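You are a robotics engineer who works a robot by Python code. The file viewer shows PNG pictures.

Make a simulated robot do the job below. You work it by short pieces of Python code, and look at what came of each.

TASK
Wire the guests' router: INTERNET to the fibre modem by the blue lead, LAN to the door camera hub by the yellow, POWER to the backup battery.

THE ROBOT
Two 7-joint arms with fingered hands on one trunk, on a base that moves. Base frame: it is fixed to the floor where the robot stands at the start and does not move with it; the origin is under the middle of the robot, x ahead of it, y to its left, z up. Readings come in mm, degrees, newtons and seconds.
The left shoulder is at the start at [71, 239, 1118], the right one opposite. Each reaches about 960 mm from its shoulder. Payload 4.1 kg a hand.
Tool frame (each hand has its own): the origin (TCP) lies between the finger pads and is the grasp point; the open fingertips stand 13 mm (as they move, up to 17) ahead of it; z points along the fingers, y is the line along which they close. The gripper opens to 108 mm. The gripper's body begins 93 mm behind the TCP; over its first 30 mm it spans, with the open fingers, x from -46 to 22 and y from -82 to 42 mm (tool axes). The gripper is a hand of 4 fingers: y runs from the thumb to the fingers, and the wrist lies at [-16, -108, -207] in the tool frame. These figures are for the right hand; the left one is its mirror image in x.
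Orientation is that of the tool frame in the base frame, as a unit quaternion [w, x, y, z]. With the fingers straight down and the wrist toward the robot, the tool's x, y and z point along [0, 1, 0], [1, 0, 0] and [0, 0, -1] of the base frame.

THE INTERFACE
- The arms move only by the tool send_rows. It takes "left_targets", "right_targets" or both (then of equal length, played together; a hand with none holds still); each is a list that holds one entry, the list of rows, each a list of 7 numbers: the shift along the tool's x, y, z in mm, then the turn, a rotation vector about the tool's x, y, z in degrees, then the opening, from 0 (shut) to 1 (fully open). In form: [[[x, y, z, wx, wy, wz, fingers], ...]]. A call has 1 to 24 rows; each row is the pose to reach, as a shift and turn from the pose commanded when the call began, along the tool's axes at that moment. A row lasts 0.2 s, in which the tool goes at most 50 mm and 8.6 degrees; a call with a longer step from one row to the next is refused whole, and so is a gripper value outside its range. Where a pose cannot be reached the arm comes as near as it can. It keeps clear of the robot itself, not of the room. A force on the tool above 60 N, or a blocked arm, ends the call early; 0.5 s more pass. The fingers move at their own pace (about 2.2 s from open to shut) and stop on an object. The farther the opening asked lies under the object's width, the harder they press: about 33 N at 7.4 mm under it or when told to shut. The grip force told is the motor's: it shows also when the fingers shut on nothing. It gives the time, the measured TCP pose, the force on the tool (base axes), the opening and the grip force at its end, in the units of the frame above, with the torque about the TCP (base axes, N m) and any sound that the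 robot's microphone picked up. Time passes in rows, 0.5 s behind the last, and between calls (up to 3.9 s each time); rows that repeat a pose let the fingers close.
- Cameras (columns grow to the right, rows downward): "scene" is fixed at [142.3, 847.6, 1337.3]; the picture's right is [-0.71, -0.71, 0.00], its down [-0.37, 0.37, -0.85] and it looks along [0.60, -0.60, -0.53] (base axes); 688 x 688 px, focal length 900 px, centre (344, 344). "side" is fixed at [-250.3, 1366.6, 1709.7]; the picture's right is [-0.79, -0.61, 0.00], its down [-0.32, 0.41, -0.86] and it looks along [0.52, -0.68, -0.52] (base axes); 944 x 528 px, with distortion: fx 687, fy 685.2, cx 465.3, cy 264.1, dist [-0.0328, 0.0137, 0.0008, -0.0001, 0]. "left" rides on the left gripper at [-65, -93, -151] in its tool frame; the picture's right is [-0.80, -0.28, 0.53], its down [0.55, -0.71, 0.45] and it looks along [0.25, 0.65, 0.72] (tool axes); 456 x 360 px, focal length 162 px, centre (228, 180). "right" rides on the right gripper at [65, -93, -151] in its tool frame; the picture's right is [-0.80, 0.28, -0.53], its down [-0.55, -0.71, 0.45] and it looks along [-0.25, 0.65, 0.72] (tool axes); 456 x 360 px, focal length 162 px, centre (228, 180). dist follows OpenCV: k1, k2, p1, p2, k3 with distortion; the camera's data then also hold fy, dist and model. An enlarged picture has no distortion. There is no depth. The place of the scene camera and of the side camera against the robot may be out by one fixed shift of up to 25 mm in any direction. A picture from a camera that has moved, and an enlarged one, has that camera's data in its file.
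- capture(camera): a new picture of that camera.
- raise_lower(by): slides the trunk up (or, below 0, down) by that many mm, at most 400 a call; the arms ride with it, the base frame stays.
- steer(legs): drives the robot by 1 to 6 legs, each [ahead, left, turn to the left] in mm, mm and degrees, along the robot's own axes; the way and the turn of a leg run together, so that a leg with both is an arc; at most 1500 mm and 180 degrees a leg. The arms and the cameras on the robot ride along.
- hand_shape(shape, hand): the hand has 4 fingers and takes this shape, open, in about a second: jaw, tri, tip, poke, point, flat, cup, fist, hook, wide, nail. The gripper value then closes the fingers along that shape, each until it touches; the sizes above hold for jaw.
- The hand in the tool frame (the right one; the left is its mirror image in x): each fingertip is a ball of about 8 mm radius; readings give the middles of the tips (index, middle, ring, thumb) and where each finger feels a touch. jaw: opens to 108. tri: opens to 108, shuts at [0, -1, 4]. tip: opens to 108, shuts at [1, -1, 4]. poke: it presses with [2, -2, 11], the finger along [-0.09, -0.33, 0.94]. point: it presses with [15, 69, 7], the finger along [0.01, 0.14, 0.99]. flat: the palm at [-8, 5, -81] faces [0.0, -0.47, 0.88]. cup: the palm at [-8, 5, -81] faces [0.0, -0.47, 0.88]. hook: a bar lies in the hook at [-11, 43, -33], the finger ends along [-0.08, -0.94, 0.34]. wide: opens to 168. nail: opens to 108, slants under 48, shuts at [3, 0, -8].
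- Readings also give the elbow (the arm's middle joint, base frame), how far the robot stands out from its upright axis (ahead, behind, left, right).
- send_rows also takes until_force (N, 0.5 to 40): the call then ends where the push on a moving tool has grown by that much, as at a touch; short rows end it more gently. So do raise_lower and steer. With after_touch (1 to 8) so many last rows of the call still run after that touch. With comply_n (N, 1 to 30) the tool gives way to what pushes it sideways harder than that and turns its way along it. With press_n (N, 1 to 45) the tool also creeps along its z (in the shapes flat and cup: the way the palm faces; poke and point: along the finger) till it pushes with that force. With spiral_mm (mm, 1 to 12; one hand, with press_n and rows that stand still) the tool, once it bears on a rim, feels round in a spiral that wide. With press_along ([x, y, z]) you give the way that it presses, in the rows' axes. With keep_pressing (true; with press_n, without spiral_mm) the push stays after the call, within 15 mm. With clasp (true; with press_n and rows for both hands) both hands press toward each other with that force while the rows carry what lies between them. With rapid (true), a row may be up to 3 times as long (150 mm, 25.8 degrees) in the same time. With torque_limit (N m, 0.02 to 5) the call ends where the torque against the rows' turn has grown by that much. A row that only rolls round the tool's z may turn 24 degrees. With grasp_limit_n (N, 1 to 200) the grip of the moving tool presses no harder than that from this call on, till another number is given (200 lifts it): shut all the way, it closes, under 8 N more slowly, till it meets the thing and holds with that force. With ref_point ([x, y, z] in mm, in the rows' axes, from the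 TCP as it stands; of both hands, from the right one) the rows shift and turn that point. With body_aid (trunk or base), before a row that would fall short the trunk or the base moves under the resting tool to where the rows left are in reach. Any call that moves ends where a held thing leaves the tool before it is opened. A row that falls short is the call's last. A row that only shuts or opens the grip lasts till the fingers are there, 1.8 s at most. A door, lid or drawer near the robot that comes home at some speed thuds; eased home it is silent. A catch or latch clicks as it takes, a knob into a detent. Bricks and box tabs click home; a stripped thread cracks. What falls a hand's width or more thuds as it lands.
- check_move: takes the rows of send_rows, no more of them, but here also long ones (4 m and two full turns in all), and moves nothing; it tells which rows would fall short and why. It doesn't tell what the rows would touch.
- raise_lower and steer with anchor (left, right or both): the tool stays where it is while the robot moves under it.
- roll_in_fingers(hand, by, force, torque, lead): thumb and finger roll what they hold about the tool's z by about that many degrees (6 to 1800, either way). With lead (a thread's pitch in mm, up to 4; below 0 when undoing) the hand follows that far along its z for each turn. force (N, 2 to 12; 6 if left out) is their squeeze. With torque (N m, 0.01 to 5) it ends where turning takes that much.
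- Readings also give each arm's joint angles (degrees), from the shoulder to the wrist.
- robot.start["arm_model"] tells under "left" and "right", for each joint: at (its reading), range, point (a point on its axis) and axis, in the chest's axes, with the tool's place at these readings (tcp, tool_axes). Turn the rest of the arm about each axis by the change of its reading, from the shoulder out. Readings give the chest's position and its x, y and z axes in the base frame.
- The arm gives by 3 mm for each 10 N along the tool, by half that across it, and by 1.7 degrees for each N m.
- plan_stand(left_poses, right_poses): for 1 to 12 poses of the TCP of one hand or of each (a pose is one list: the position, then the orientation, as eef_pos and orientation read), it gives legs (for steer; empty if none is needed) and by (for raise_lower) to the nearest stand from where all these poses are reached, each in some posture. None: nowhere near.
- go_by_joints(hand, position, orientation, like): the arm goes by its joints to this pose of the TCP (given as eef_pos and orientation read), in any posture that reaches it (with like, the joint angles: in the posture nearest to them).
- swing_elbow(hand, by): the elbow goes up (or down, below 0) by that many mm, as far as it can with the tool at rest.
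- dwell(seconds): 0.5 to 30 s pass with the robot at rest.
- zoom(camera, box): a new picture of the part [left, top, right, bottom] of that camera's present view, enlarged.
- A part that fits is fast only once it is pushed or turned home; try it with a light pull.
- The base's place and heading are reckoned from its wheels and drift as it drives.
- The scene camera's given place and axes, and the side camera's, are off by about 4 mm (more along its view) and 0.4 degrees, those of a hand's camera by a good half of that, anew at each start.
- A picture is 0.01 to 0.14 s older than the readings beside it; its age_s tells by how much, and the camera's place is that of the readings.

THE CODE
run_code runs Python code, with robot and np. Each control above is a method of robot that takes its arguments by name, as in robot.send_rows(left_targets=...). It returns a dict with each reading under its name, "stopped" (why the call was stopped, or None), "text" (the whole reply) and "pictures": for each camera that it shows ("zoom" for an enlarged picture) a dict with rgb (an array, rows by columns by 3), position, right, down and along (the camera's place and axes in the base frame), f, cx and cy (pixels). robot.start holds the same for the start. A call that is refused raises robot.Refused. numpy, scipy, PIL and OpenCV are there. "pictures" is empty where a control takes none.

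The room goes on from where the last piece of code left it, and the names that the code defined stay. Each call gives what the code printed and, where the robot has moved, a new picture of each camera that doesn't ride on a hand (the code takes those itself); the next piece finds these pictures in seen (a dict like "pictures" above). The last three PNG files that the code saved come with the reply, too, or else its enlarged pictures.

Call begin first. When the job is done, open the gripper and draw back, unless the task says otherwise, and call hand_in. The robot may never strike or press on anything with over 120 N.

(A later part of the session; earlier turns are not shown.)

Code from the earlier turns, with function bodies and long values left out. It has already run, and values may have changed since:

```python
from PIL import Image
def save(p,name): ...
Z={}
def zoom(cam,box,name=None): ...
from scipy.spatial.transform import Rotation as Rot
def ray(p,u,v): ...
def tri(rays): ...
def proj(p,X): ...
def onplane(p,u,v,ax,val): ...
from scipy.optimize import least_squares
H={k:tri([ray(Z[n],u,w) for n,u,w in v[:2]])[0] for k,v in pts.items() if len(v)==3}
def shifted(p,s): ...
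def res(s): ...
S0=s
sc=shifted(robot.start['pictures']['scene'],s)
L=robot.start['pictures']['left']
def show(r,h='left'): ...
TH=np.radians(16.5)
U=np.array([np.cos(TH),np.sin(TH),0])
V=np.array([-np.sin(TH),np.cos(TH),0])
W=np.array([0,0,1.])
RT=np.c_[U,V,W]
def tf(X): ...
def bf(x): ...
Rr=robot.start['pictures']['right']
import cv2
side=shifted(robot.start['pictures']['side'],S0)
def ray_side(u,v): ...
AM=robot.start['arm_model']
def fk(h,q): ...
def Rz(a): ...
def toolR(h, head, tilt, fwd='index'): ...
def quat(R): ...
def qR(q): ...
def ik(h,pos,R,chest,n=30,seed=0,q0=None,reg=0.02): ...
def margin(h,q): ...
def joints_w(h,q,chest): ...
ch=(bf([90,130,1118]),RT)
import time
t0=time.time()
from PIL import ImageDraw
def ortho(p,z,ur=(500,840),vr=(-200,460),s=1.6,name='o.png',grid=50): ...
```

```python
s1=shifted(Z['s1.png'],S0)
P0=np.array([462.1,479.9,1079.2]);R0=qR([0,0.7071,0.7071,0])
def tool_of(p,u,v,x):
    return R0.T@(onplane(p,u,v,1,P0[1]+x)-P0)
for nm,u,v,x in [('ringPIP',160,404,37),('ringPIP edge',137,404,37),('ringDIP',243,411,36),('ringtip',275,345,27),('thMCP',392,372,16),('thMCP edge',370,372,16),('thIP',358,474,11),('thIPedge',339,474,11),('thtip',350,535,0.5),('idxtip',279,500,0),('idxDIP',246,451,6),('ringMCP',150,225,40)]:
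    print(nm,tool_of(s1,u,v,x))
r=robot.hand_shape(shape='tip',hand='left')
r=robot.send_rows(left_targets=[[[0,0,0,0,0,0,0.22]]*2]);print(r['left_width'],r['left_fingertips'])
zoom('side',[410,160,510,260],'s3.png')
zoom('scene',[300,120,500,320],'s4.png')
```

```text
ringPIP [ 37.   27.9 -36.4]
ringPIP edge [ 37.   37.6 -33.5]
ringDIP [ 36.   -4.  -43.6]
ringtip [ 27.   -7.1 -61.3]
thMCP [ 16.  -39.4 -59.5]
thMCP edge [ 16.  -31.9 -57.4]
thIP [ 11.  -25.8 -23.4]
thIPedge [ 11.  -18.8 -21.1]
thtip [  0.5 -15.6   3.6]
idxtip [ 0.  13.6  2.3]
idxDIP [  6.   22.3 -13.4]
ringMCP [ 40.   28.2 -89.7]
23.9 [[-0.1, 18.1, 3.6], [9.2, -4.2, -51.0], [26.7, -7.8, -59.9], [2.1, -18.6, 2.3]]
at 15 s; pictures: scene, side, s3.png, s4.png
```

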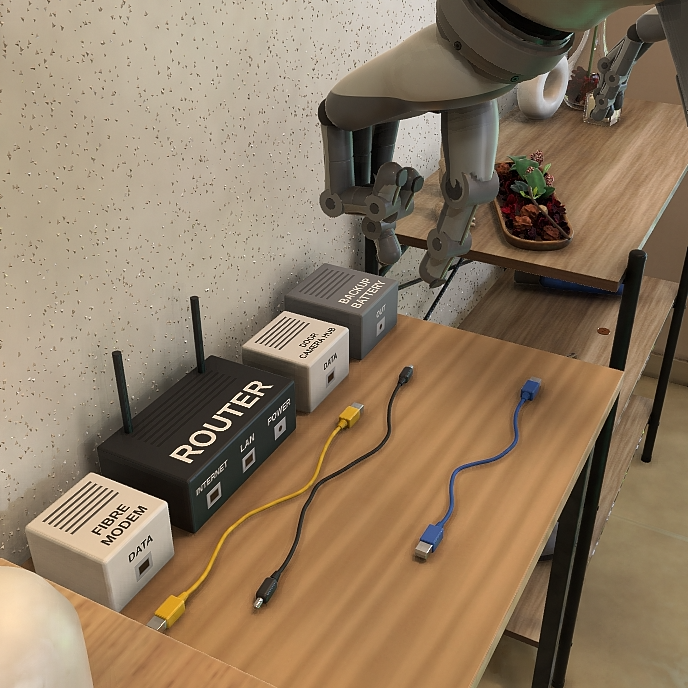

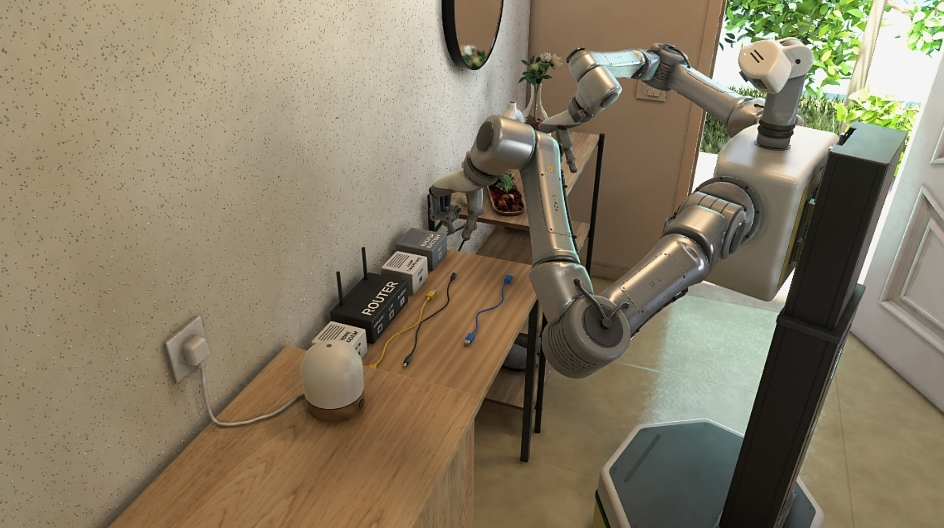

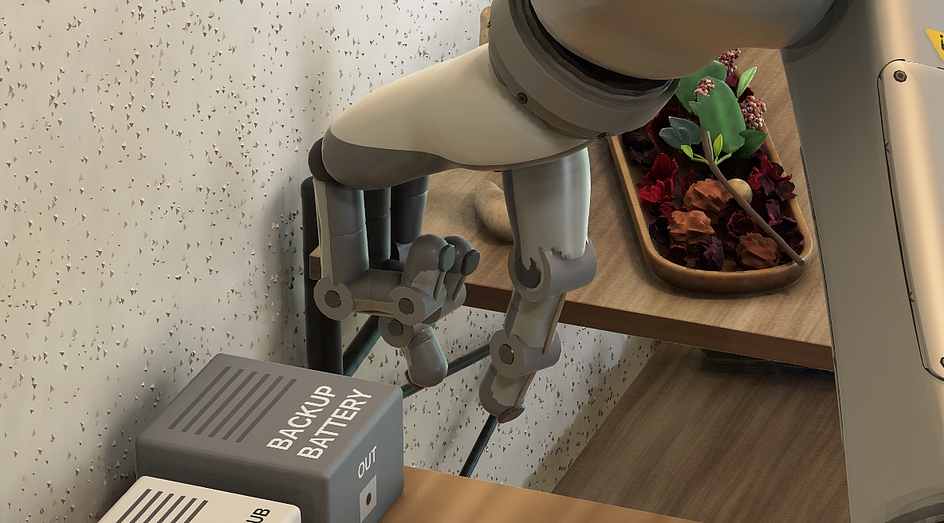

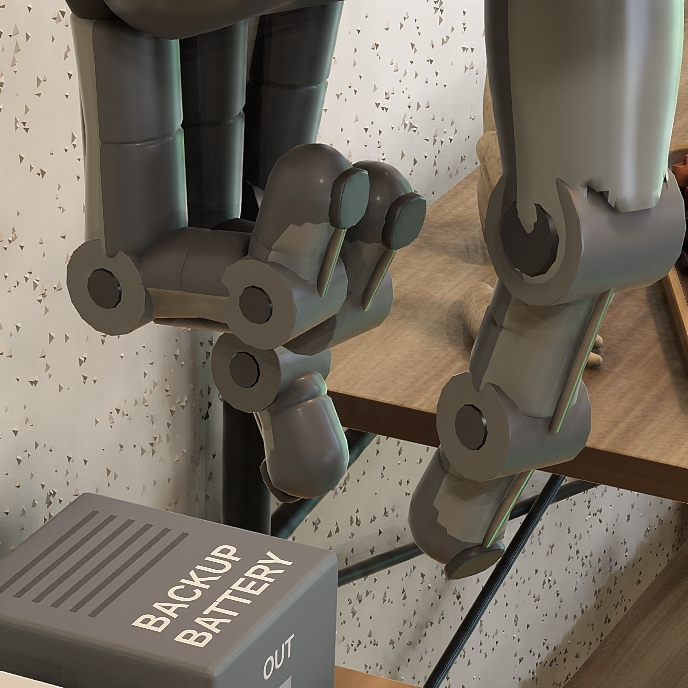

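```python
qs=np.array([85,37,-104,75,-116,82,-20.])
def test(h,ch,lst,q0):
    for nm,p,hd,tl in lst:
        S=ik(h,bf(p),toolR(h,hd,tl),ch,n=1,q0=q0)
        print('  ',nm,(S[0],round(margin(h,S[0])),joints_w(h,S[0],ch)[3]) if S else None)
lst=[('modem',[790,359,745],0,20),('inet',[790,255,745],0,20),('hub',[790,25,745],0,20),('bat',[790,-104,745],0,20),('blueL',[606,190,728],90,20),('blueR',[640,150,728],-115,20),('yelR',[765,55,728],-90,20),('drag',[650,-150,740],-90,20)]
qm=np.array([85,37,104,75,116,82,20.])
for b in [(140,130,1118),(150,50,1118),(150,50,1050),(170,0,1118)]:
    print(b);test('left',(bf(b),RT),lst,qs)
print('right')
for b in [(140,130,1118),(150,50,1118)]:
    for nm,p,hd,tl in [('lan',[790,195,745],0,20),('yelL',[760,215,728],90,20)]:
        S=ik('right',bf(p),toolR('right',hd,tl),(bf(b),RT),n=10)
        print(b,nm,[(q,round(margin('right',q))) for q in S[:3]])
```

```text
(140, 130, 1118)
   modem (array([  87.8,   39. , -109.5,   84.7, -114. ,   82.4,  -11.5]), 33, array([ 593.8,  477.7, 1150.6]))
   inet (array([  91.3,   25.2, -110.9,   76.4, -106.5,   84.4,   -8.6]), 31, array([ 611.3,  385. , 1146.2]))
   hub (array([  90.8,   -8.4, -104.3,   34.3, -101.8,   92.4,  -20.7]), 15, array([ 560.3,  177.6, 1081. ]))
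   bat None
   blueL (array([  83.5,   20.6, -109.1,   69.3,  -56.5,   88.7,   61.2]), 26, array([ 608.3,  370.9, 1085.7]))
   blueR (array([  57.4,   49.4,  -75.1,  110.7, -134.7,   43. , -113.2]), 29, array([ 515.9,  586.9, 1013.8]))
   yelR (array([  81.7,   28.1,  -95.3,   87.7, -138.8,   47.5,  -70.8]), 25, array([ 605.3,  418.9, 1095. ]))
   drag (array([  95.8,   -2. , -100.9,   76.8, -131.2,   56.7,  -52.3]), 21, array([ 578. ,  203.2, 1125.2]))
(150, 50, 1118)
   modem (array([  84.4,   49.7, -107.6,   90. , -119.8,   80.7,  -15.1]), 34, array([ 574.3,  466.5, 1151.6]))
   inet (array([  89. ,   36.2, -110.4,   85.4, -112.3,   83.3,   -8.8]), 32, array([ 609.3,  378.5, 1152.6]))
   hub (array([  93.6,    5.1, -110. ,   57.1,  -98.1,   88.3,  -10.7]), 27, array([ 606. ,  172.4, 1121.9]))
   bat (array([  87.8,  -19.4,  -92. ,   16.2, -115.3,   95. ,  -28.6]), 4, array([ 526.5,   42.6, 1053.1]))
   blueL (array([  81.6,   31.7, -108.8,   79.2,  -61.7,   87.4,   60.6]), 28, array([ 610.4,  365.1, 1095.2]))
   blueR (array([  57. ,   61.3,  -79.3,  113.7, -130.3,   33.4, -118.2]), 30, array([ 486.6,  564.2, 1052.4]))
   yelR (array([  71.8,   40.3,  -86. ,   96.8, -141.9,   49.4,  -80.3]), 22, array([ 583.9,  432.3, 1063.8]))
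   drag (array([  95. ,    8. , -102.9,   93.2, -137.8,   60. ,  -44.9]), 26, array([ 610.2,  185.8, 1139.8]))
(150, 50, 1050)
   modem (array([  91.4,   53.9, -107.9,   94.6, -115. ,   83.3,  -17.8]), 32, array([ 562.7,  476.8, 1132.8]))
   inet (array([  96.4,   39.9, -110.9,   90.1, -107. ,   85. ,  -10.7]), 30, array([ 601.1,  386.8, 1139.3]))
   hub (array([ 102.1,    8.5, -111.6,   62.9,  -90.9,   88.9,  -11.1]), 26, array([ 605.5,  176.7, 1115.4]))
   bat (array([  98.4,  -13. , -103.8,   28.5,  -95.5,   96.8,  -24.4]), 10, array([ 551.1,   59.6, 1048. ]))
   blueL (array([  89.2,   35.3, -110. ,   85.5,  -56.3,   88.7,   61.8]), 26, array([ 610.8,  372.6, 1084.4]))
   blueR (array([  68.7,   65.8,  -84.3,  118.9, -123.9,   34. , -114.7]), 25, array([ 495.3,  566.9, 1051.1]))
   yelR (array([  78.8,   44. ,  -85.8,  101.3, -134.3,   51.8,  -81.1]), 30, array([ 587.2,  440. , 1047.7]))
   drag (array([ 102.7,   11.7, -100.4,   97.5, -130.1,   60. ,  -46.4]), 34, array([ 607.3,  192.2, 1131.9]))
(170, 0, 1118)
   modem (array([  81.8,   57.1, -106.2,   94.8, -123.7,   79.8,  -16.6]), 35, array([ 566.1,  460.3, 1153. ]))
   inet (array([  87.4,   43.6, -110.1,   92.3, -116.4,   83.1,   -8.1]), 32, array([ 613.1,  376.5, 1156.6]))
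   hub (array([  94.5,   12.4, -111.9,   70.1,  -99.1,   86.7,   -4.5]), 28, array([ 636.7,  166.6, 1142. ]))
   bat (array([  93.3,   -6.2, -107.3,   44. ,  -97.4,   92.3,  -13.5]), 17, array([ 597.3,   55.9, 1098.2]))
   blueL (array([  79.7,   39.1, -108.3,   86.6,  -65.8,   86.5,   61.1]), 28, array([ 616.5,  364.2, 1099.5]))
   blueR (array([  52.7,   69. ,  -78.3,  116.1, -126.4,   28.7, -125.2]), 28, array([ 465.1,  549.5, 1065.5]))
   yelR (array([  66.1,   47.9,  -81.7,  103.5, -143.4,   49.8,  -84. ]), 21, array([ 573.6,  435. , 1052.9]))
   drag (array([  94.8,   13.2, -104.9,  103.9, -142.1,   63.1,  -39.3]), 22, array([ 637. ,  169.1, 1148.9]))
right
(140, 130, 1118) lan [(array([  91.2,   -1.6, -105.2,   45. , -101.9,   91.7,  -16.4]), 21), (array([  49.8,  -18.1,  -39.1,   52.7,  -16.4, -115. ,  142.1]), 0)]
(140, 130, 1118) yelL [(array([ 48.6,  21.8, -69.6,  98.6,  16.7, -69. ,  93.4]), 45), (array([  75.7,   28.4, -104.1,  100.1,   22.4,  -53.8,  128.4]), 43), (array([ 37.9,  13. , -55. ,  96.9,  10.5, -74. ,  77. ]), 36)]
(150, 50, 1118) lan [(array([  88.5,  -17.6,  -96.1,   19.7, -110.9,   94.9,  -26.8]), 5), (array([  75.8,  -14.5,  -83.2,   45.8,   50.1, -107.9,  172. ]), 0)]
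(150, 50, 1118) yelL [(array([ 73.5,  17.6, -98.1,  92.7,  25.4, -59.4, 123.9]), 41), (array([ 54.4,  12.8, -75. ,  90.7,  16.9, -69.8,  99.7]), 36), (array([  86.8,   14.8,  -98.2,   78.6, -135.1,   49. ,  -66.2]), 29)]
at 15 s; pictures: none, as the robot has not moved
```

```python
r=robot.steer(legs=[[0,0,16.6],[135,100,0]]);print(r['text'])
LAST=r
```

```text
clock: 17.9
left_eef_pos: [407.4, 727.2, 1080.3]
left_orientation: [0.0, 0.598, 0.801, -0.004]
left_force: [-0.9, 0.0, -0.4]
left_moment: [0.0, -0.02, -0.05]
left_width: 24.4
left_finger_force: 0.0
left_shape: tip
left_fingertips: [[0.0, 18.6, 4.3], [9.2, -4.2, -51.0], [26.7, -7.8, -59.9], [1.3, -19.5, 2.9]]
left_joint angles: [3.5, 81.6, 33.0, 131.9, 83.7, -94.3, 38.0]
left_elbow: [29.0, 761.3, 1081.4]
right_eef_pos: [644.9, 276.5, 1026.5]
right_orientation: [0.001, 0.598, 0.801, -0.003]
right_force: [-0.6, 0.4, 0.0]
right_moment: [-0.03, 0.0, 0.01]
right_width: 107.7
right_finger_force: 0.0
right_shape: jaw
right_fingertips: [[8.7, 61.0, 4.2], [-10.5, 62.3, 3.7], [-28.2, 61.5, 0.8], [-7.1, -61.2, 1.8]]
right_joint angles: [92.9, 44.9, -62.9, 108.7, -112.8, 94.1, -99.3]
right_elbow: [627.1, -95.2, 1214.9]
trunk travel left (down, up): [-625.0, 315.0]
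robot x, y, heading: [99.8, 137.7, 16.7]
stands out: [645.0, 289.0, 699.0, 432.0]
chest position: [105.8, 138.7, 1117.1]
chest axes: [[0.959, 0.2834, -0.0044], [-0.2834, 0.959, -0.0025], [0.0035, 0.0036, 1.0]]
at 18 s; pictures: scene, side
```

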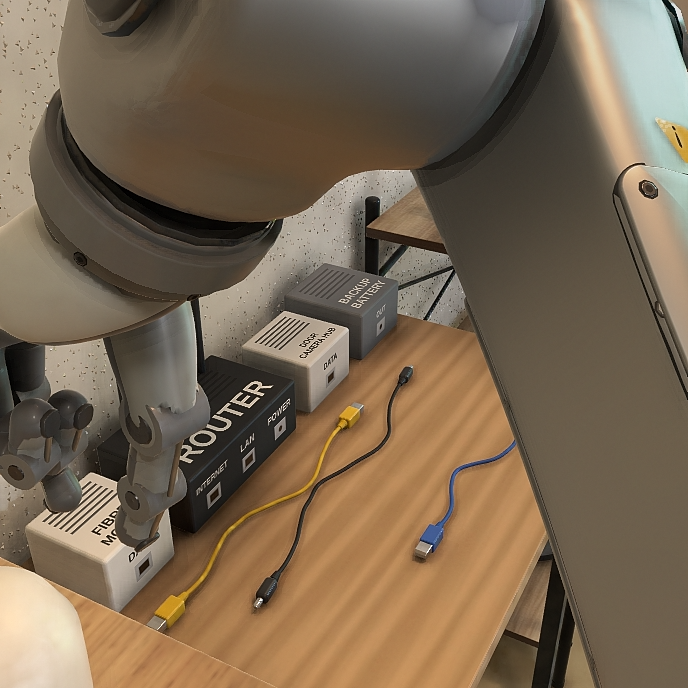

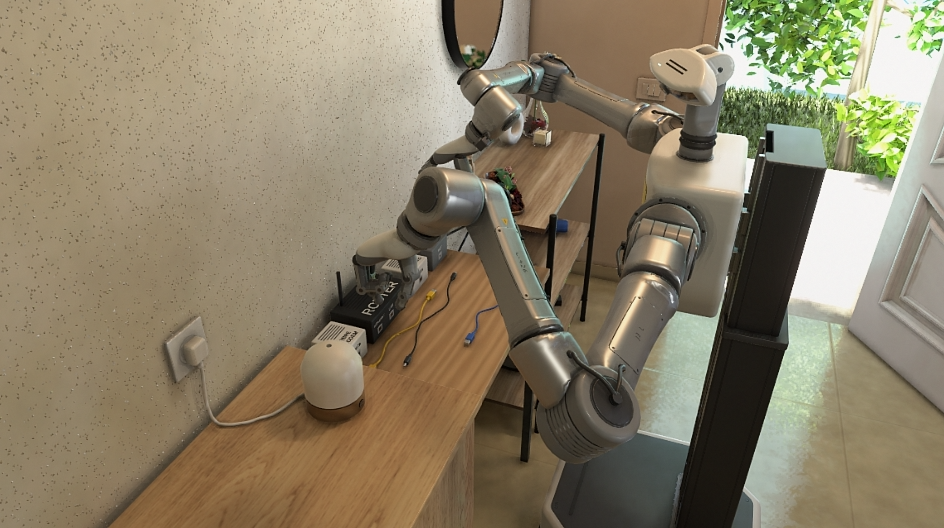

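```python
OPEN={'left':0.22,'right':1.0}
def upd(r):
    global LAST
    LAST=r;return r
def pose(h,r=None):
    r=r or LAST
    return np.array(r[h+'_eef_pos']),qR(r[h+'_orientation'])
def chest(): return np.array(LAST['chest position']),np.array(LAST['chest axes']).T
def st(h='left',r=None):
    r=r or LAST
    p,R=pose(h,r)
    print(h,'t',r['clock'],'uvz',tf(p),'F',tf(r[h+'_force']),'M',np.round(tf(r[h+'_moment']),2).tolist(),'w',r[h+'_width'],'g',r[h+'_finger_force'],'q',np.round(r[h+'_joint angles']).astype(int).tolist(),'elb',np.round(tf(r[h+'_elbow'])),'stop',r['stopped'])
def mkrows(h,p,R,smm,sdeg,o=None,hold=0,nmin=1):
    p0,R0=pose(h)
    d=R0.T@(p-p0);w=Rot.from_matrix(R0.T@R).as_rotvec(degrees=True)
    n=max(nmin,int(np.ceil(max(np.linalg.norm(d)/smm,np.linalg.norm(w)/sdeg))))
    o=OPEN[h] if o is None else o
    rows=[[*map(float,d*k/n),*map(float,w*k/n),float(o)] for k in range(1,n+1)]
    return rows+[rows[-1]]*hold
def move(h,uvz=None,R=None,smm=25,sdeg=6,o=None,quiet=False,**kw):
    p0,R0=pose(h)
    p=p0 if uvz is None else bf(uvz);R=R0 if R is None else R
    if o is not None: OPEN[h]=o
    for _ in range(8):
        rows=mkrows(h,p,R,smm,sdeg)
        r=upd(robot.send_rows(**{h+'_targets':[rows[:24]]},**kw))
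        if r['stopped'] or len(rows)<=24: break
    p1,R1=pose(h)
    e=np.linalg.norm(p1-p);a=np.degrees(Rot.from_matrix(R1.T@R).magnitude())
    if not quiet or r['stopped'] or e>3 or a>1.5: st(h);print('    err %.1f mm %.1f deg'%(e,a))
    return r
def cap(cam,name=None):
    p=robot.capture(camera=cam)['pictures'][cam]
    if name: save(p,name);Z[name]=p
    return p
move('right',[560,-230,1060],toolR('right',90,0),smm=35)
q=ik('left',bf([600,330,1090]),toolR('left',0,20),chest(),n=1,q0=qs);print(q)
r=upd(robot.go_by_joints(hand='left',position=bf([600,330,1090]).tolist(),orientation=quat(toolR('left',0,20)),like=q[0].tolist()));st()
cap('left','l.png')
```

```text
right t 20.3 uvz [ 558.8 -231.7 1058.5] F [-0.2  0.8  0.8] M [0.02, 0.02, 0.03] w 107.7 g 0.1 q [71, 112, -50, 133, -88, 66, -132] elb [ 225. -494. 1267.] stop None
    err 2.5 mm 0.1 deg
[array([ 136.1,   62.4, -114.5,  123.2,  -80.7,   96.5,  -11.6])]
left t 26.6 uvz [ 599.7  328.8 1089.9] F [-0.6 -0.3  0. ] M [-0.03, -0.0, 0.0] w 24.6 g 0.0 q [134, 64, -111, 124, -81, 99, -11] elb [ 433.  517. 1412.] stop None
at 27 s; pictures: scene, side, l.png
```

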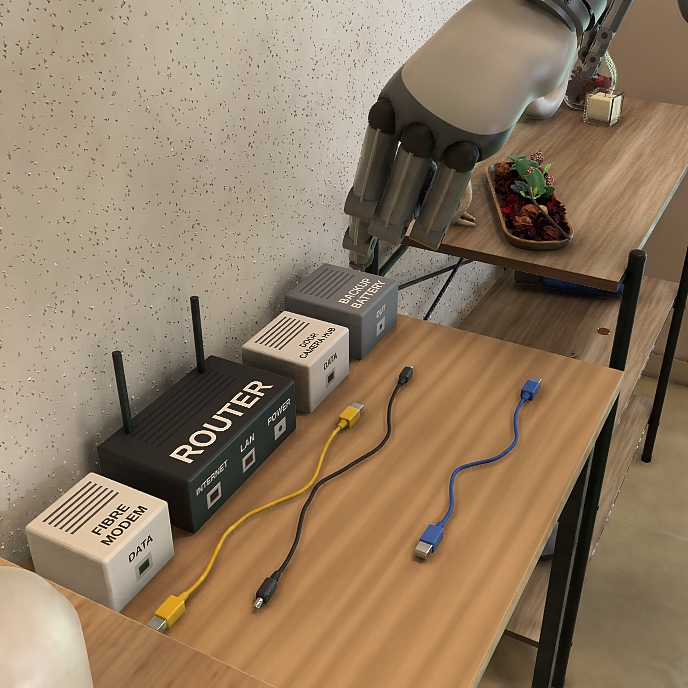

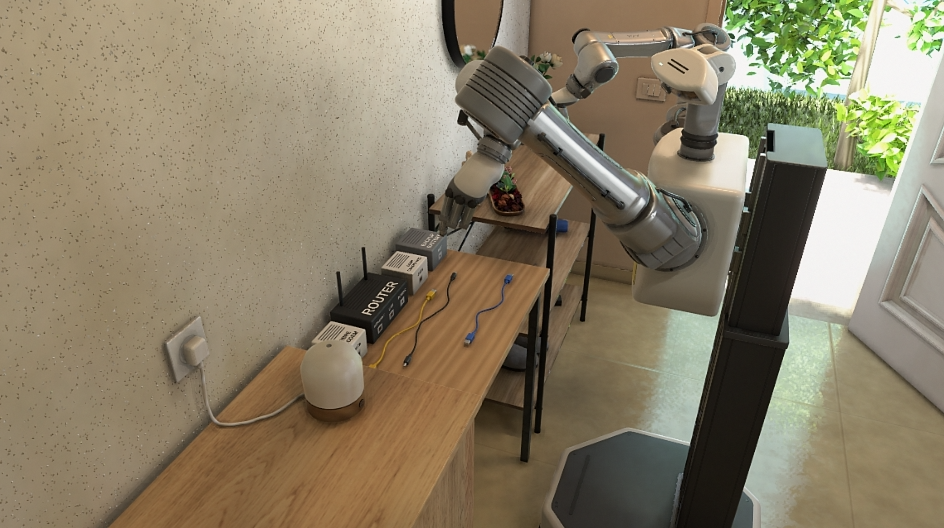

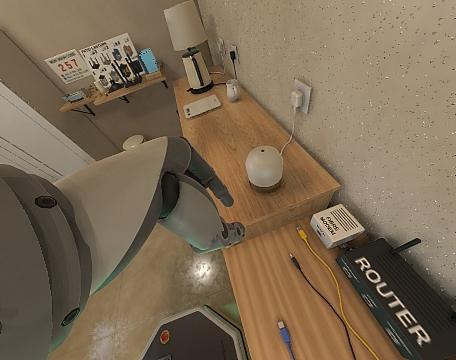

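```python
CAL={'left':np.zeros(6),'right':np.zeros(6),'scene':np.r_[0,0,0,0,0,0.]}
def camR(p): return np.c_[p['right'],p['down'],p['along']]
def corr(p,cam,c=None):
    c=CAL[cam] if c is None else c
    q=dict(p);R=camR(p);u_,_,vt=np.linalg.svd(R);R=u_@vt
    q['position']=np.array(p['position'])+R@c[:3]+(S0 if cam=='scene' else 0)
    R=R@Rot.from_rotvec(c[3:],degrees=True).as_matrix()
    q['right'],q['down'],q['along']=R.T;return q
SZ={'left':(456,360),'right':(456,360),'scene':(688,688)}
def look(cam,uvz,k=6,base=None):
    b=base or cap(cam);w,h=SZ[cam]
    if (bf(uvz)-b['position'])@b['along']<30: return None
    c=proj(corr(b,cam),bf(uvz))
    if not(8<c[0]<w-8 and 8<c[1]<h-8): return None
    bw,bh=w/k,h/k
    x=int(np.clip(round(c[0]-bw/2),0,w-np.ceil(bw)));y=int(np.clip(round(c[1]-bh/2),0,h-np.ceil(bh)))
    p=robot.zoom(camera=cam,box=[x,y,x+int(round(bw)),y+int(round(bh))])['pictures']['zoom'];p['cam']=cam
    return p
def planemap(p,O,ex,ey,half=(20,20),s=8):
    # table-frame origin O, picture right ex, picture up ey
    w,h=int(2*half[0]*s),int(2*half[1]*s)
    a,b=np.meshgrid((np.arange(w)+.5)/s-half[0],half[1]-(np.arange(h)+.5)/s)
    X=bf(O)+a[...,None]*bf(ex)+b[...,None]*bf(ey)-p['position']
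    d=X@p['along'];mx=p['cx']+p['f']*(X@p['right'])/d;my=p['cy']+p['f']*(X@p['down'])/d
    return cv2.remap(np.asarray(p['rgb']).astype(np.uint8),(mx-.5).astype('f4'),(my-.5).astype('f4'),cv2.INTER_CUBIC)
SOCK={'modem':np.array([805,359,742.]),'inet':np.array([805,255,742.]),'lan':np.array([805,195,742.]),'power':np.array([805,135,742.]),'hub':np.array([805,25,742.]),'bat':np.array([805,-104,742.])}
OBS=[]
def survey(cam,names=None,maxd=420):
    b=cap(cam);out=[]
    for n in names or SOCK:
        if cam!='scene' and np.linalg.norm(bf(SOCK[n])-b['position'])>maxd: continue
        p=look(cam,SOCK[n],base=b)
        if p is not None: out.append((n,p));OBS.append((n,p))
    return out
def sheet(ims,name,cols=6,labels=None):
    h=max(i.shape[0] for i in ims);w=max(i.shape[1] for i in ims);rows=(len(ims)+cols-1)//cols
    S=Image.new('RGB',(w*min(cols,len(ims)),h*rows));d=ImageDraw.Draw(S)
    for i,im in enumerate(ims):
        S.paste(Image.fromarray(np.asarray(im).astype(np.uint8)),(i%cols*w,i//cols*h))
        if labels: d.text((i%cols*w+3,i//cols*h+3),str(labels[i]),fill=(255,0,0))
    S.save(name)
survey('scene')
move('left',[690,350,830],toolR('left',0,25));survey('left')
move('left',[730,340,785],toolR('left',0,25));survey('left');cap('left','l.png')
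move('left',[730,230,785],toolR('left',0,25));survey('left')
move('left',[720,110,785],toolR('left',0,25));survey('left')
ims=[planemap(corr(p,p['cam']),SOCK[n],[0,-1,0],[0,0,1],(22,22),4) for n,p in OBS]
sheet(ims,'sv.png',labels=[f'{i} {n} {p["cam"]}' for i,(n,p) in enumerate(OBS)])
```

```text
left t 29.5 uvz [690.5 351.3 829. ] F [-0.1  0.3  0. ] M [0.0, 0.0, -0.03] w 24.6 g 0.1 q [105, 46, -121, 114, -111, 83, 10] elb [ 566.  464. 1260.] stop None
    err 1.7 mm 0.2 deg
left t 30.6 uvz [730.1 338.9 784.5] F [0.2 0.  0.1] M [0.02, -0.04, 0.02] w 24.6 g 0.1 q [99, 41, -121, 103, -112, 80, 7] elb [ 583.  443. 1222.] stop None
    err 1.2 mm 0.1 deg
left t 32.1 uvz [730.3 229.7 786.7] F [ 0.7  0.6 -0.6] M [0.03, 0.02, 0.01] w 24.6 g 0.1 q [100, 28, -115, 95, -105, 86, 8] elb [ 604.  358. 1202.] stop None
    err 1.8 mm 0.1 deg
left t 34.0 uvz [720.5 109.6 788.1] F [-0.5  0.6  0.4] M [0.01, 0.02, 0.01] w 24.6 g 0.1 q [100, 13, -110, 83, -99, 91, 8] elb [ 604.  262. 1178.] stop None
    err 3.2 mm 0.1 deg
at 34 s; pictures: scene, side, l.png, sv.png
```

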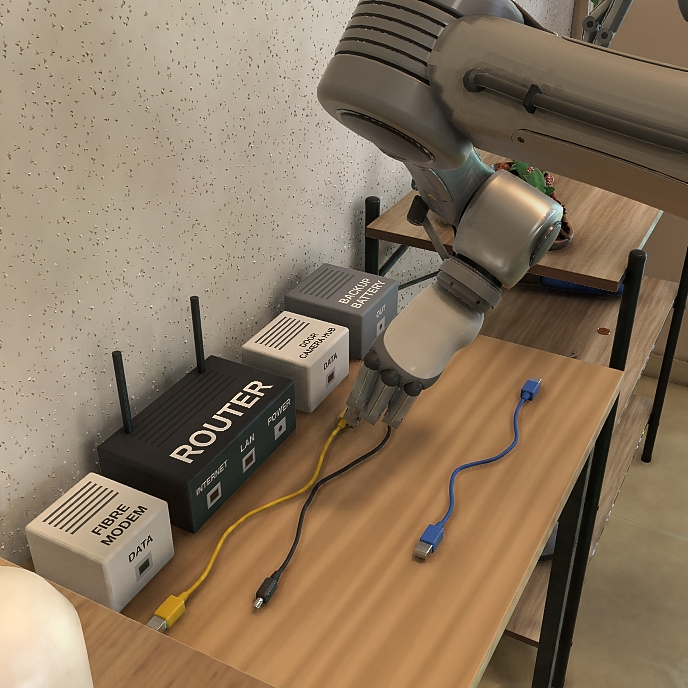

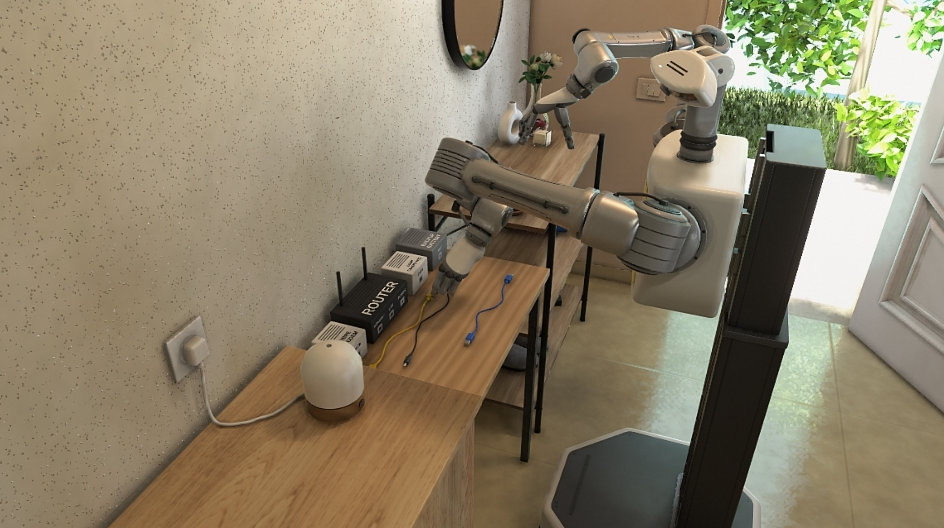

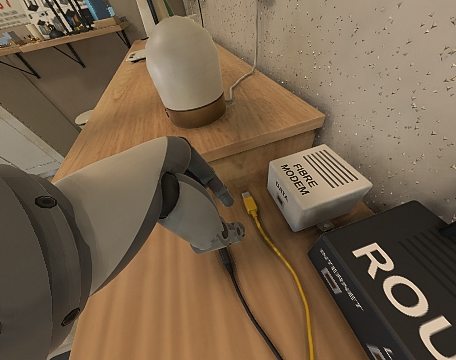

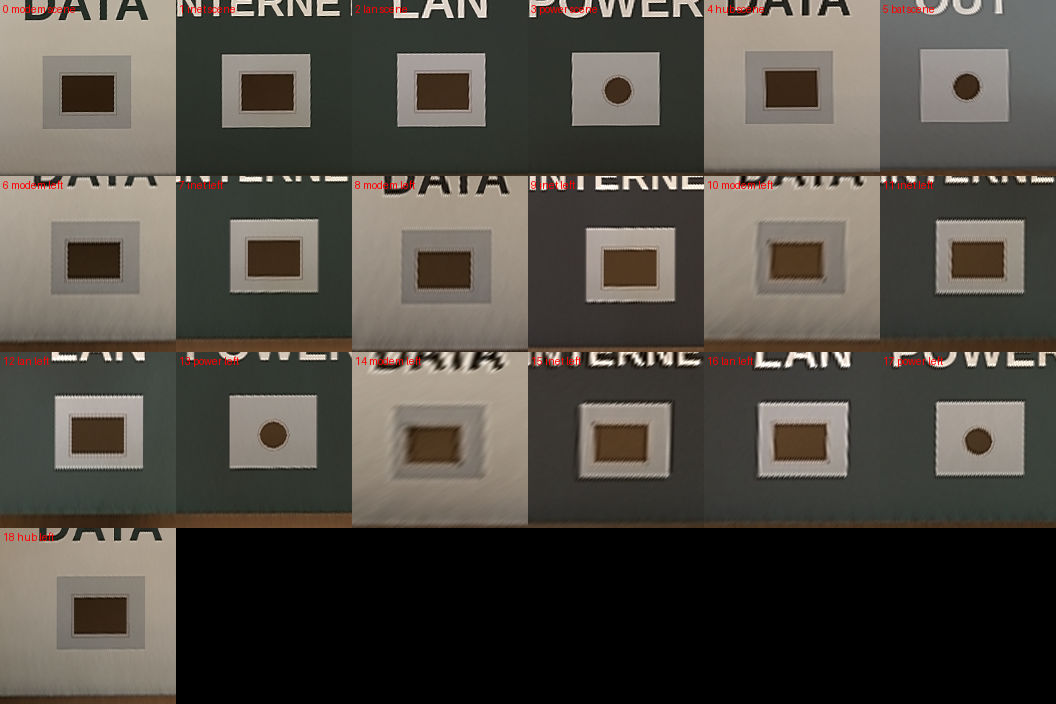

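```python
n0=len(OBS)
move('left',[700,40,800],toolR('left',-45,20));survey('left')
move('left',[720,-40,790],toolR('left',-90,0));survey('left');cap('left','l.png')
move('left',[720,140,780],toolR('left',-90,0));survey('left')
move('left',[720,300,790],toolR('left',-80,-10));survey('left')
move('left',[700,300,790],toolR('left',-40,30));survey('left')
move('left',[660,260,790],toolR('left',20,30));survey('left')
ims=[planemap(corr(p,p['cam']),SOCK[n],[0,-1,0],[0,0,1],(22,22),4) for n,p in OBS[n0:]]
sheet(ims,'sv.png',labels=[f'{i+n0} {n} {p["cam"]}' for i,(n,p) in enumerate(OBS[n0:])])
```

```text
left t 36.2 uvz [698.5  40.6 797.6] F [ 0.6  0.6 -0.2] M [0.02, -0.01, -0.04] w 24.6 g 0.0 q [106, 15, -110, 97, -115, 75, -16] elb [ 597.  262. 1223.] stop None
    err 2.9 mm 0.4 deg
left t 38.4 uvz [721.3 -39.5 790.7] F [ 0.   0.7 -0.2] M [0.03, -0.02, 0.05] w 24.6 g 0.0 q [108, 10, -111, 82, -110, 57, -72] elb [ 585.  223. 1225.] stop None
    err 1.6 mm 0.3 deg
left t 40.5 uvz [719.4 141.2 781.4] F [ 0.3 -0.6 -0.4] M [0.0, 0.01, 0.0] w 24.6 g 0.1 q [107, 30, -120, 104, -126, 51, -62] elb [ 591.  358. 1255.] stop None
    err 1.9 mm 0.2 deg
left t 42.3 uvz [719.6 299.9 788.1] F [ 0.1 -0.6 -0.4] M [0.02, -0.02, 0.04] w 24.6 g 0.0 q [108, 43, -127, 110, -125, 56, -68] elb [ 570.  441. 1275.] stop None
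    err 1.9 mm 0.3 deg
left t 44.7 uvz [700.8 299.4 791.1] F [ 0.5  0.5 -0.8] M [0.03, -0.01, 0.02] w 24.6 g 0.0 q [92, 54, -113, 125, -147, 76, -9] elb [ 553.  530. 1198.] stop None
    err 1.5 mm 0.3 deg
left t 47.2 uvz [659.4 258.4 790.1] F [0.3 0.4 0.7] M [-0.03, 0.02, 0.0] w 24.6 g 0.0 q [92, 29, -108, 101, -102, 100, 31] elb [ 608.  380. 1161.] stop None
    err 1.7 mm 0.3 deg
at 47 s; pictures: scene, side, l.png, sv.png
```

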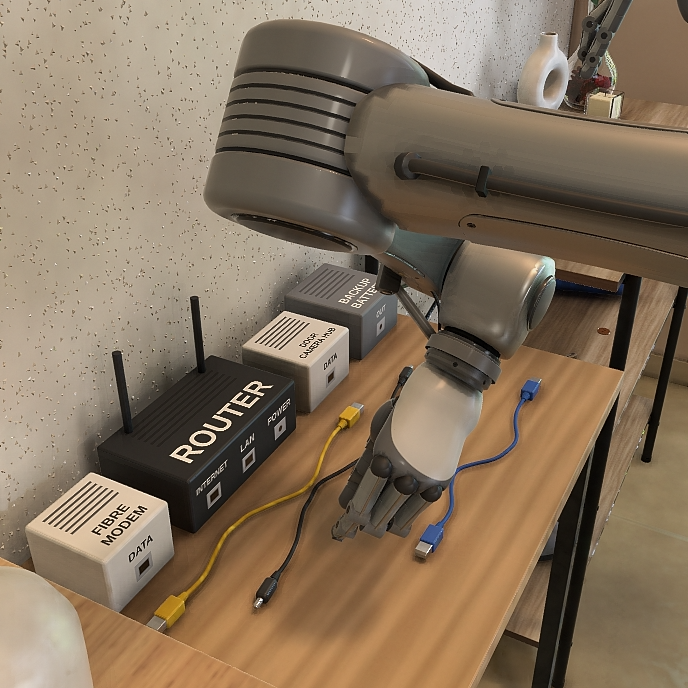

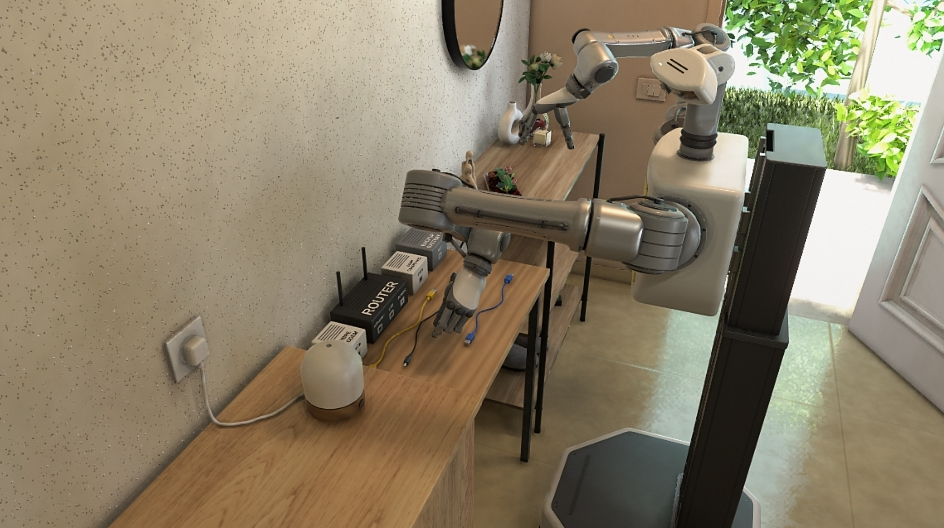

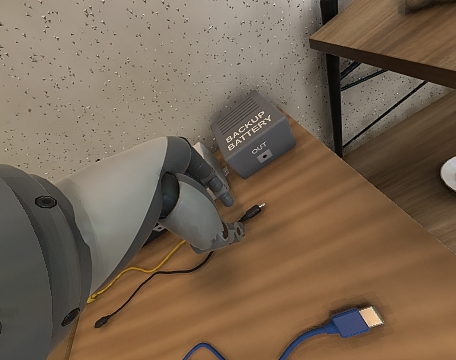

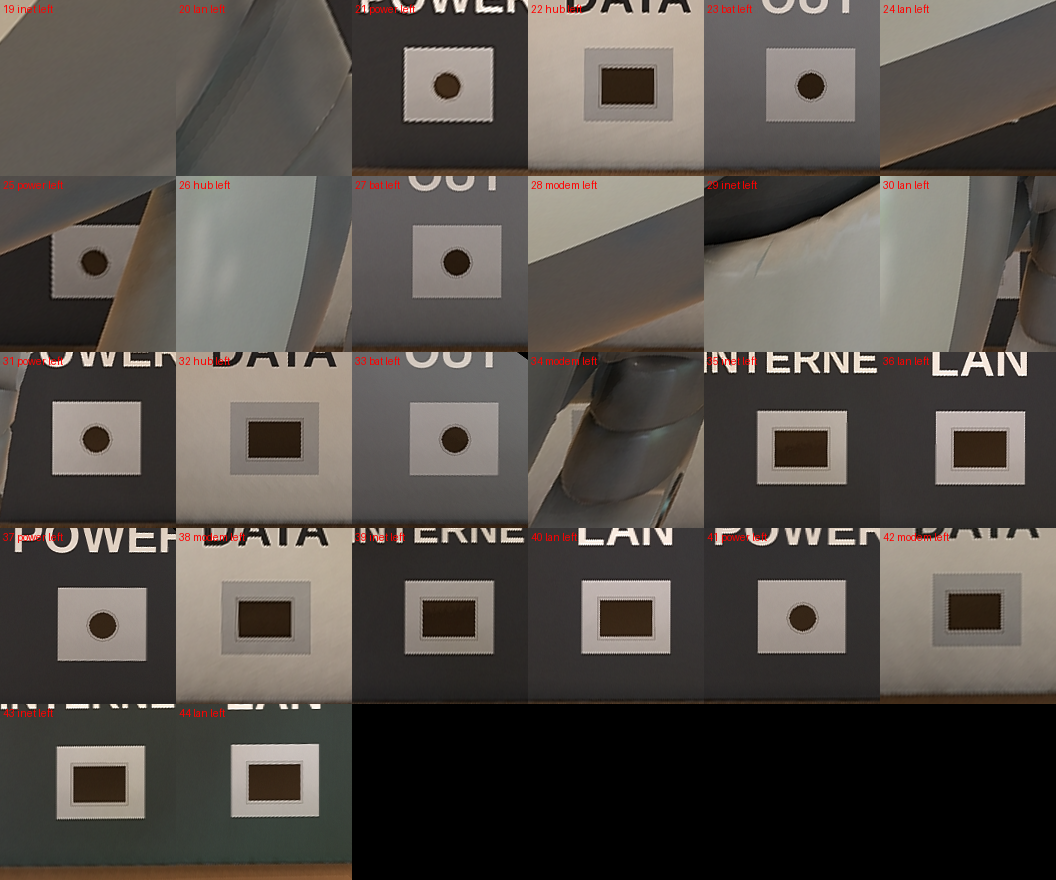

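```python
from scipy import ndimage as ndi
def detect(n,p,s=8,half=22):
    q=corr(p,p['cam']);im=planemap(q,SOCK[n],[0,-1,0],[0,0,1],(half,half),s).astype(float).mean(2)
    im=ndi.gaussian_filter(im,1.5)
    rnd=n in('power','bat');A=(np.pi*3.3**2 if rnd else 13.2*9.2)*s*s
    best=None
    for th in np.arange(30,150,6):
        lab,k=ndi.label(im<th)
        for i,sl in enumerate(ndi.find_objects(lab),1):
            m=lab[sl]==i;a=m.sum();hh,ww=m.shape
            if not .6*A<a<1.4*A: continue
            ew,eh=(6.6,6.6) if rnd else (13.2,9.2)
            if abs(ww/s-ew)>2.2 or abs(hh/s-eh)>2.2: continue
            c=ndi.center_of_mass(lab==i);d=abs(a-A)/A
            if best is None or d<best[0]: best=(d,c)
    if best is None: return None
    c=best[1];X=SOCK[n]+np.array([0,-((c[1]+.5)/s-half),half-(c[0]+.5)/s])
    return proj(q,bf(X))
DET=[]
for i,(n,p) in enumerate(OBS):
    if i in(19,20,24,25,26,28,29,30,34): continue
    uv=detect(n,p)
    if uv is None: print('miss',i,n)
    else: DET.append((n,p,uv))
names=list(SOCK)
def bundle(DET,cams=('left','scene'),verbose=True):
    def unpack(x):
        return {n:x[3*i:3*i+3] for i,n in enumerate(names)},{c:x[18+6*i:24+6*i] for i,c in enumerate(cams)}
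    def f(x):
        S,C=unpack(x);o=[]
        for n,p,uv in DET:
            q=corr(p,p['cam'],C.get(p['cam']));X=bf(S[n])
            o+=list((proj(q,X)-uv)/q['f']*((X-q['position'])@q['along'])/(0.15 if p['cam']=='scene' else 0.4))
        for c in cams:
            o+=list(C[c][:3]/(10 if c=='scene' else 2.5))+list(C[c][3:]/(0.6 if c=='scene' else 0.3))
        return np.array(o)
    x0=np.r_[np.concatenate([SOCK[n] for n in names]),np.concatenate([CAL[c] for c in cams])]
    o=least_squares(f,x0,loss='soft_l1');S,C=unpack(o.x)
    sd=np.sqrt(np.diag(np.linalg.inv(o.jac.T@o.jac)))
    if verbose:
        for i,n in enumerate(names):print(n,S[n],np.round(sd[3*i:3*i+3],2).tolist())
        for i,c in enumerate(cams):print(c,np.round(C[c],2).tolist(),np.round(sd[18+6*i:24+6*i],2).tolist())
        print('res',o.fun[:2*len(DET)])
    return S,C
S,C=bundle(DET)
```

```text
modem [804.5 358.9 740.8] [0.38, 0.4, 0.8]
inet [804.7 253.7 740.8] [0.29, 0.34, 0.77]
lan [804.8 193.8 740.9] [0.29, 0.38, 0.8]
power [804.9 133.9 741. ] [0.31, 0.39, 0.83]
hub [805.6  23.4 740.6] [0.47, 0.42, 1.02]
bat [ 806.6 -107.5  740. ] [0.74, 0.57, 1.29]
left [-0.79, 0.19, 2.55, -0.01, 0.11, -0.01] [0.71, 0.79, 0.75, 0.13, 0.14, 0.11]
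scene [0.43, 0.27, 0.76, 0.02, -0.01, -0.02] [5.92, 5.94, 4.64, 0.32, 0.32, 0.37]
res [-0.3 -0.3  0.1 -0.   0.2  0.3  0.2  0.3  0.1 -0.1 -0.2 -0.2 -0.8  0.8
 -0.5  0.9  0.5 -1.7  0.1 -2.9 -0.7  0.9  0.1  1.   0.3  0.9  0.6  0.6
  0.7 -0.4  0.8 -0.9  0.6 -1.4  0.6 -1.9  2.4 -0.9 -0.4  1.  -0.4  0.1
 -0.9 -0.9  1.1  0.4  0.4  2.   0.9  0.9  1.1  0.1 -1.1 -0.8 -1.5 -0.9
 -2.  -1.1 -0.   0.3  0.1  0.1  0.2 -0.   0.5 -0.1 -0.7  0.3 -1.2  0.6
 -1.6  0.2]
at 47 s; pictures: none, as the robot has not moved
```

```python
SOCK.update({k:v.copy() for k,v in S.items()});CAL.update({k:v.copy() for k,v in C.items()})
move('left',[640,250,770],toolR('left',90,20))
move('left',[640,250,738],smm=10)
r=move('left',[640,250,720],smm=1,until_force=2.0)
print(r['text'].split('right_eef')[0])
p,R=pose('left');tips=np.array(r['left_fingertips']);print([tf(p+R@t) for t in tips])
move('left',[640,250,760])
move('left',[606,180,760])
b=cap('left','l.png')
pl=look('left',[606,190,725],k=5,base=b);save(pl,'p1.png')
```

```text
left t 50.0 uvz [641.5 251.  770. ] F [-0.1  0.1 -0.6] M [0.02, -0.02, 0.0] w 24.6 g 0.1 q [81, 34, -100, 74, -65, 97, 58] elb [ 597.  425. 1099.] stop None
    err 1.8 mm 0.1 deg
left t 51.1 uvz [638.6 250.8 737. ] F [-0.   0.3 -0.8] M [0.01, 0.01, 0.01] w 24.6 g 0.1 q [79, 32, -101, 71, -66, 96, 56] elb [ 598.  419. 1080.] stop None
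    err 1.9 mm 0.2 deg
left t 52.7 uvz [640.5 249.3 734.4] F [ 0.4 -0.1  2.1] M [-0.03, -0.05, -0.03] w 22.9 g 0.1 q [78, 32, -101, 71, -67, 95, 56] elb [ 596.  418. 1076.] stop stopped in row 6 (left hand): the force on the tool changed by as much as was asked; the commanded pose now lies on the row's line, as far along as the tool got
    err 14.4 mm 0.3 deg
clock: 52.7
left_eef_pos: [543.3, 420.9, 734.4]
left_orientation: [-0.103, 0.789, -0.59, -0.137]
left_force: [0.4, 0.0, 2.1]
left_moment: [-0.01, -0.06, -0.03]
left_width: 22.9
left_finger_force: 0.1
left_shape: tip
left_fingertips: [[0.0, 18.6, 4.3], [9.2, -4.2, -51.0], [26.7, -7.8, -59.9], [1.3, -19.5, 2.9]]
left_touch: [-, -, -, [7.5, -22.3, 11.4]]
left_joint angles: [78.4, 31.5, -101.4, 70.6, -66.7, 95.4, 56.1]
left_elbow: [452.4, 570.1, 1076.5]

[array([621.9, 250.7, 730.3]), array([644.6, 223.4, 779.3]), array([648.2, 203.9, 781.8]), array([660. , 249. , 731.2])]
left t 53.6 uvz [639.1 250.4 759.8] F [ 0.7 -0.4  0.9] M [0.01, 0.03, -0.02] w 23.3 g 0.1 q [80, 33, -100, 73, -66, 97, 57] elb [ 597.  425. 1093.] stop None
    err 1.0 mm 0.1 deg
left t 54.9 uvz [605.3 178.8 758.5] F [ 0.   0.  -0.3] M [-0.02, -0.03, 0.0] w 23.3 g 0.1 q [81, 26, -99, 74, -64, 95, 66] elb [ 603.  381. 1082.] stop None
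    err 2.0 mm 0.2 deg
at 55 s; pictures: scene, side, l.png, p1.png
```

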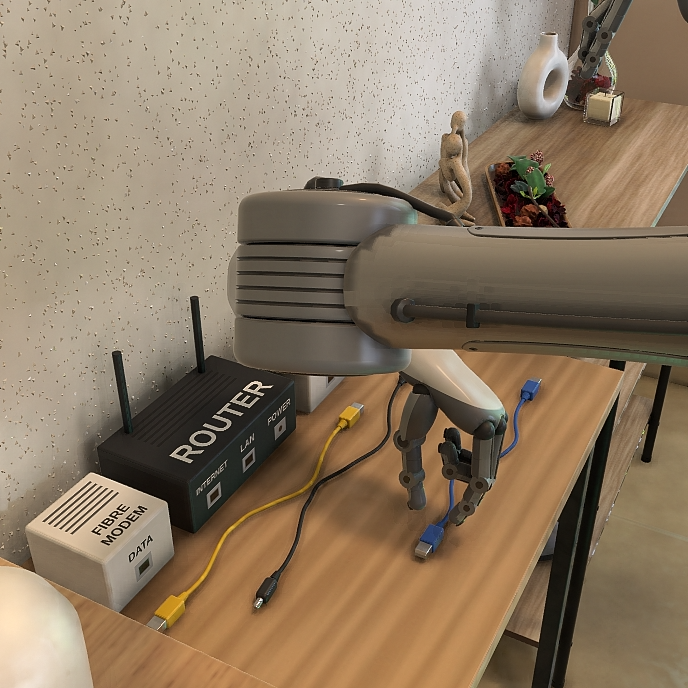

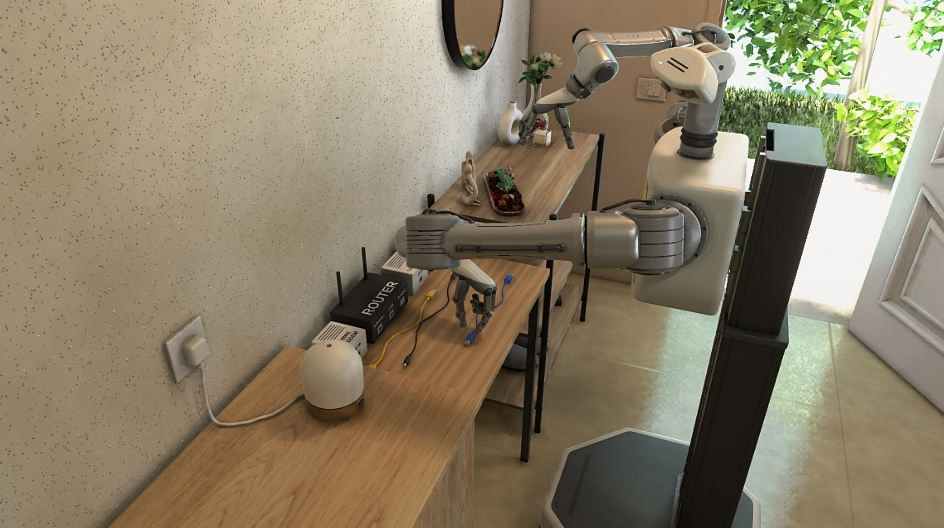

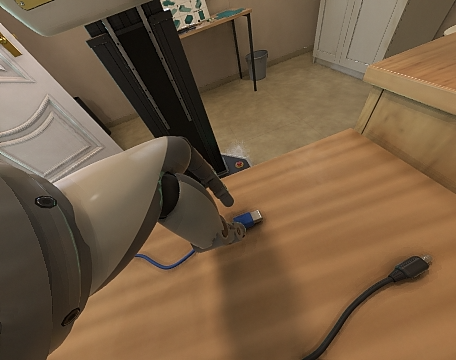

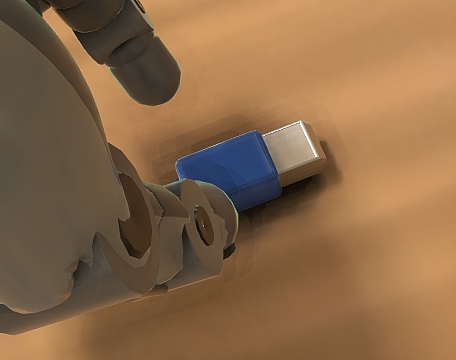

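```python
TZ=721.0
ps=look('scene',[606,195,727],k=8);save(ps,'p2.png')
pl=look('left',[606,195,727],k=8,base=b);
Image.fromarray(pl['rgb']).resize((912,720),Image.BICUBIC).save('p1.png')
z4c=corr(Z['z4.png'],'scene')
for uv in [(233,391),(322,424),(281,484),(193,450)]:
    print([tf(onplane(z4c,*uv,2,z)) for z in (730,731,732)])
```

```text
[array([610.1, 205.5, 730. ]), array([609.7, 206.5, 731. ]), array([609.3, 207.4, 732. ])]
[array([598.5, 205.5, 730. ]), array([598.2, 206.4, 731. ]), array([597.8, 207.4, 732. ])]
[array([598.8, 216.9, 730. ]), array([598.4, 217.8, 731. ]), array([598.1, 218.7, 732. ])]
[array([610.2, 216.7, 730. ]), array([609.9, 217.7, 731. ]), array([609.5, 218.6, 732. ])]
at 55 s; pictures: p2.png, p1.png
```

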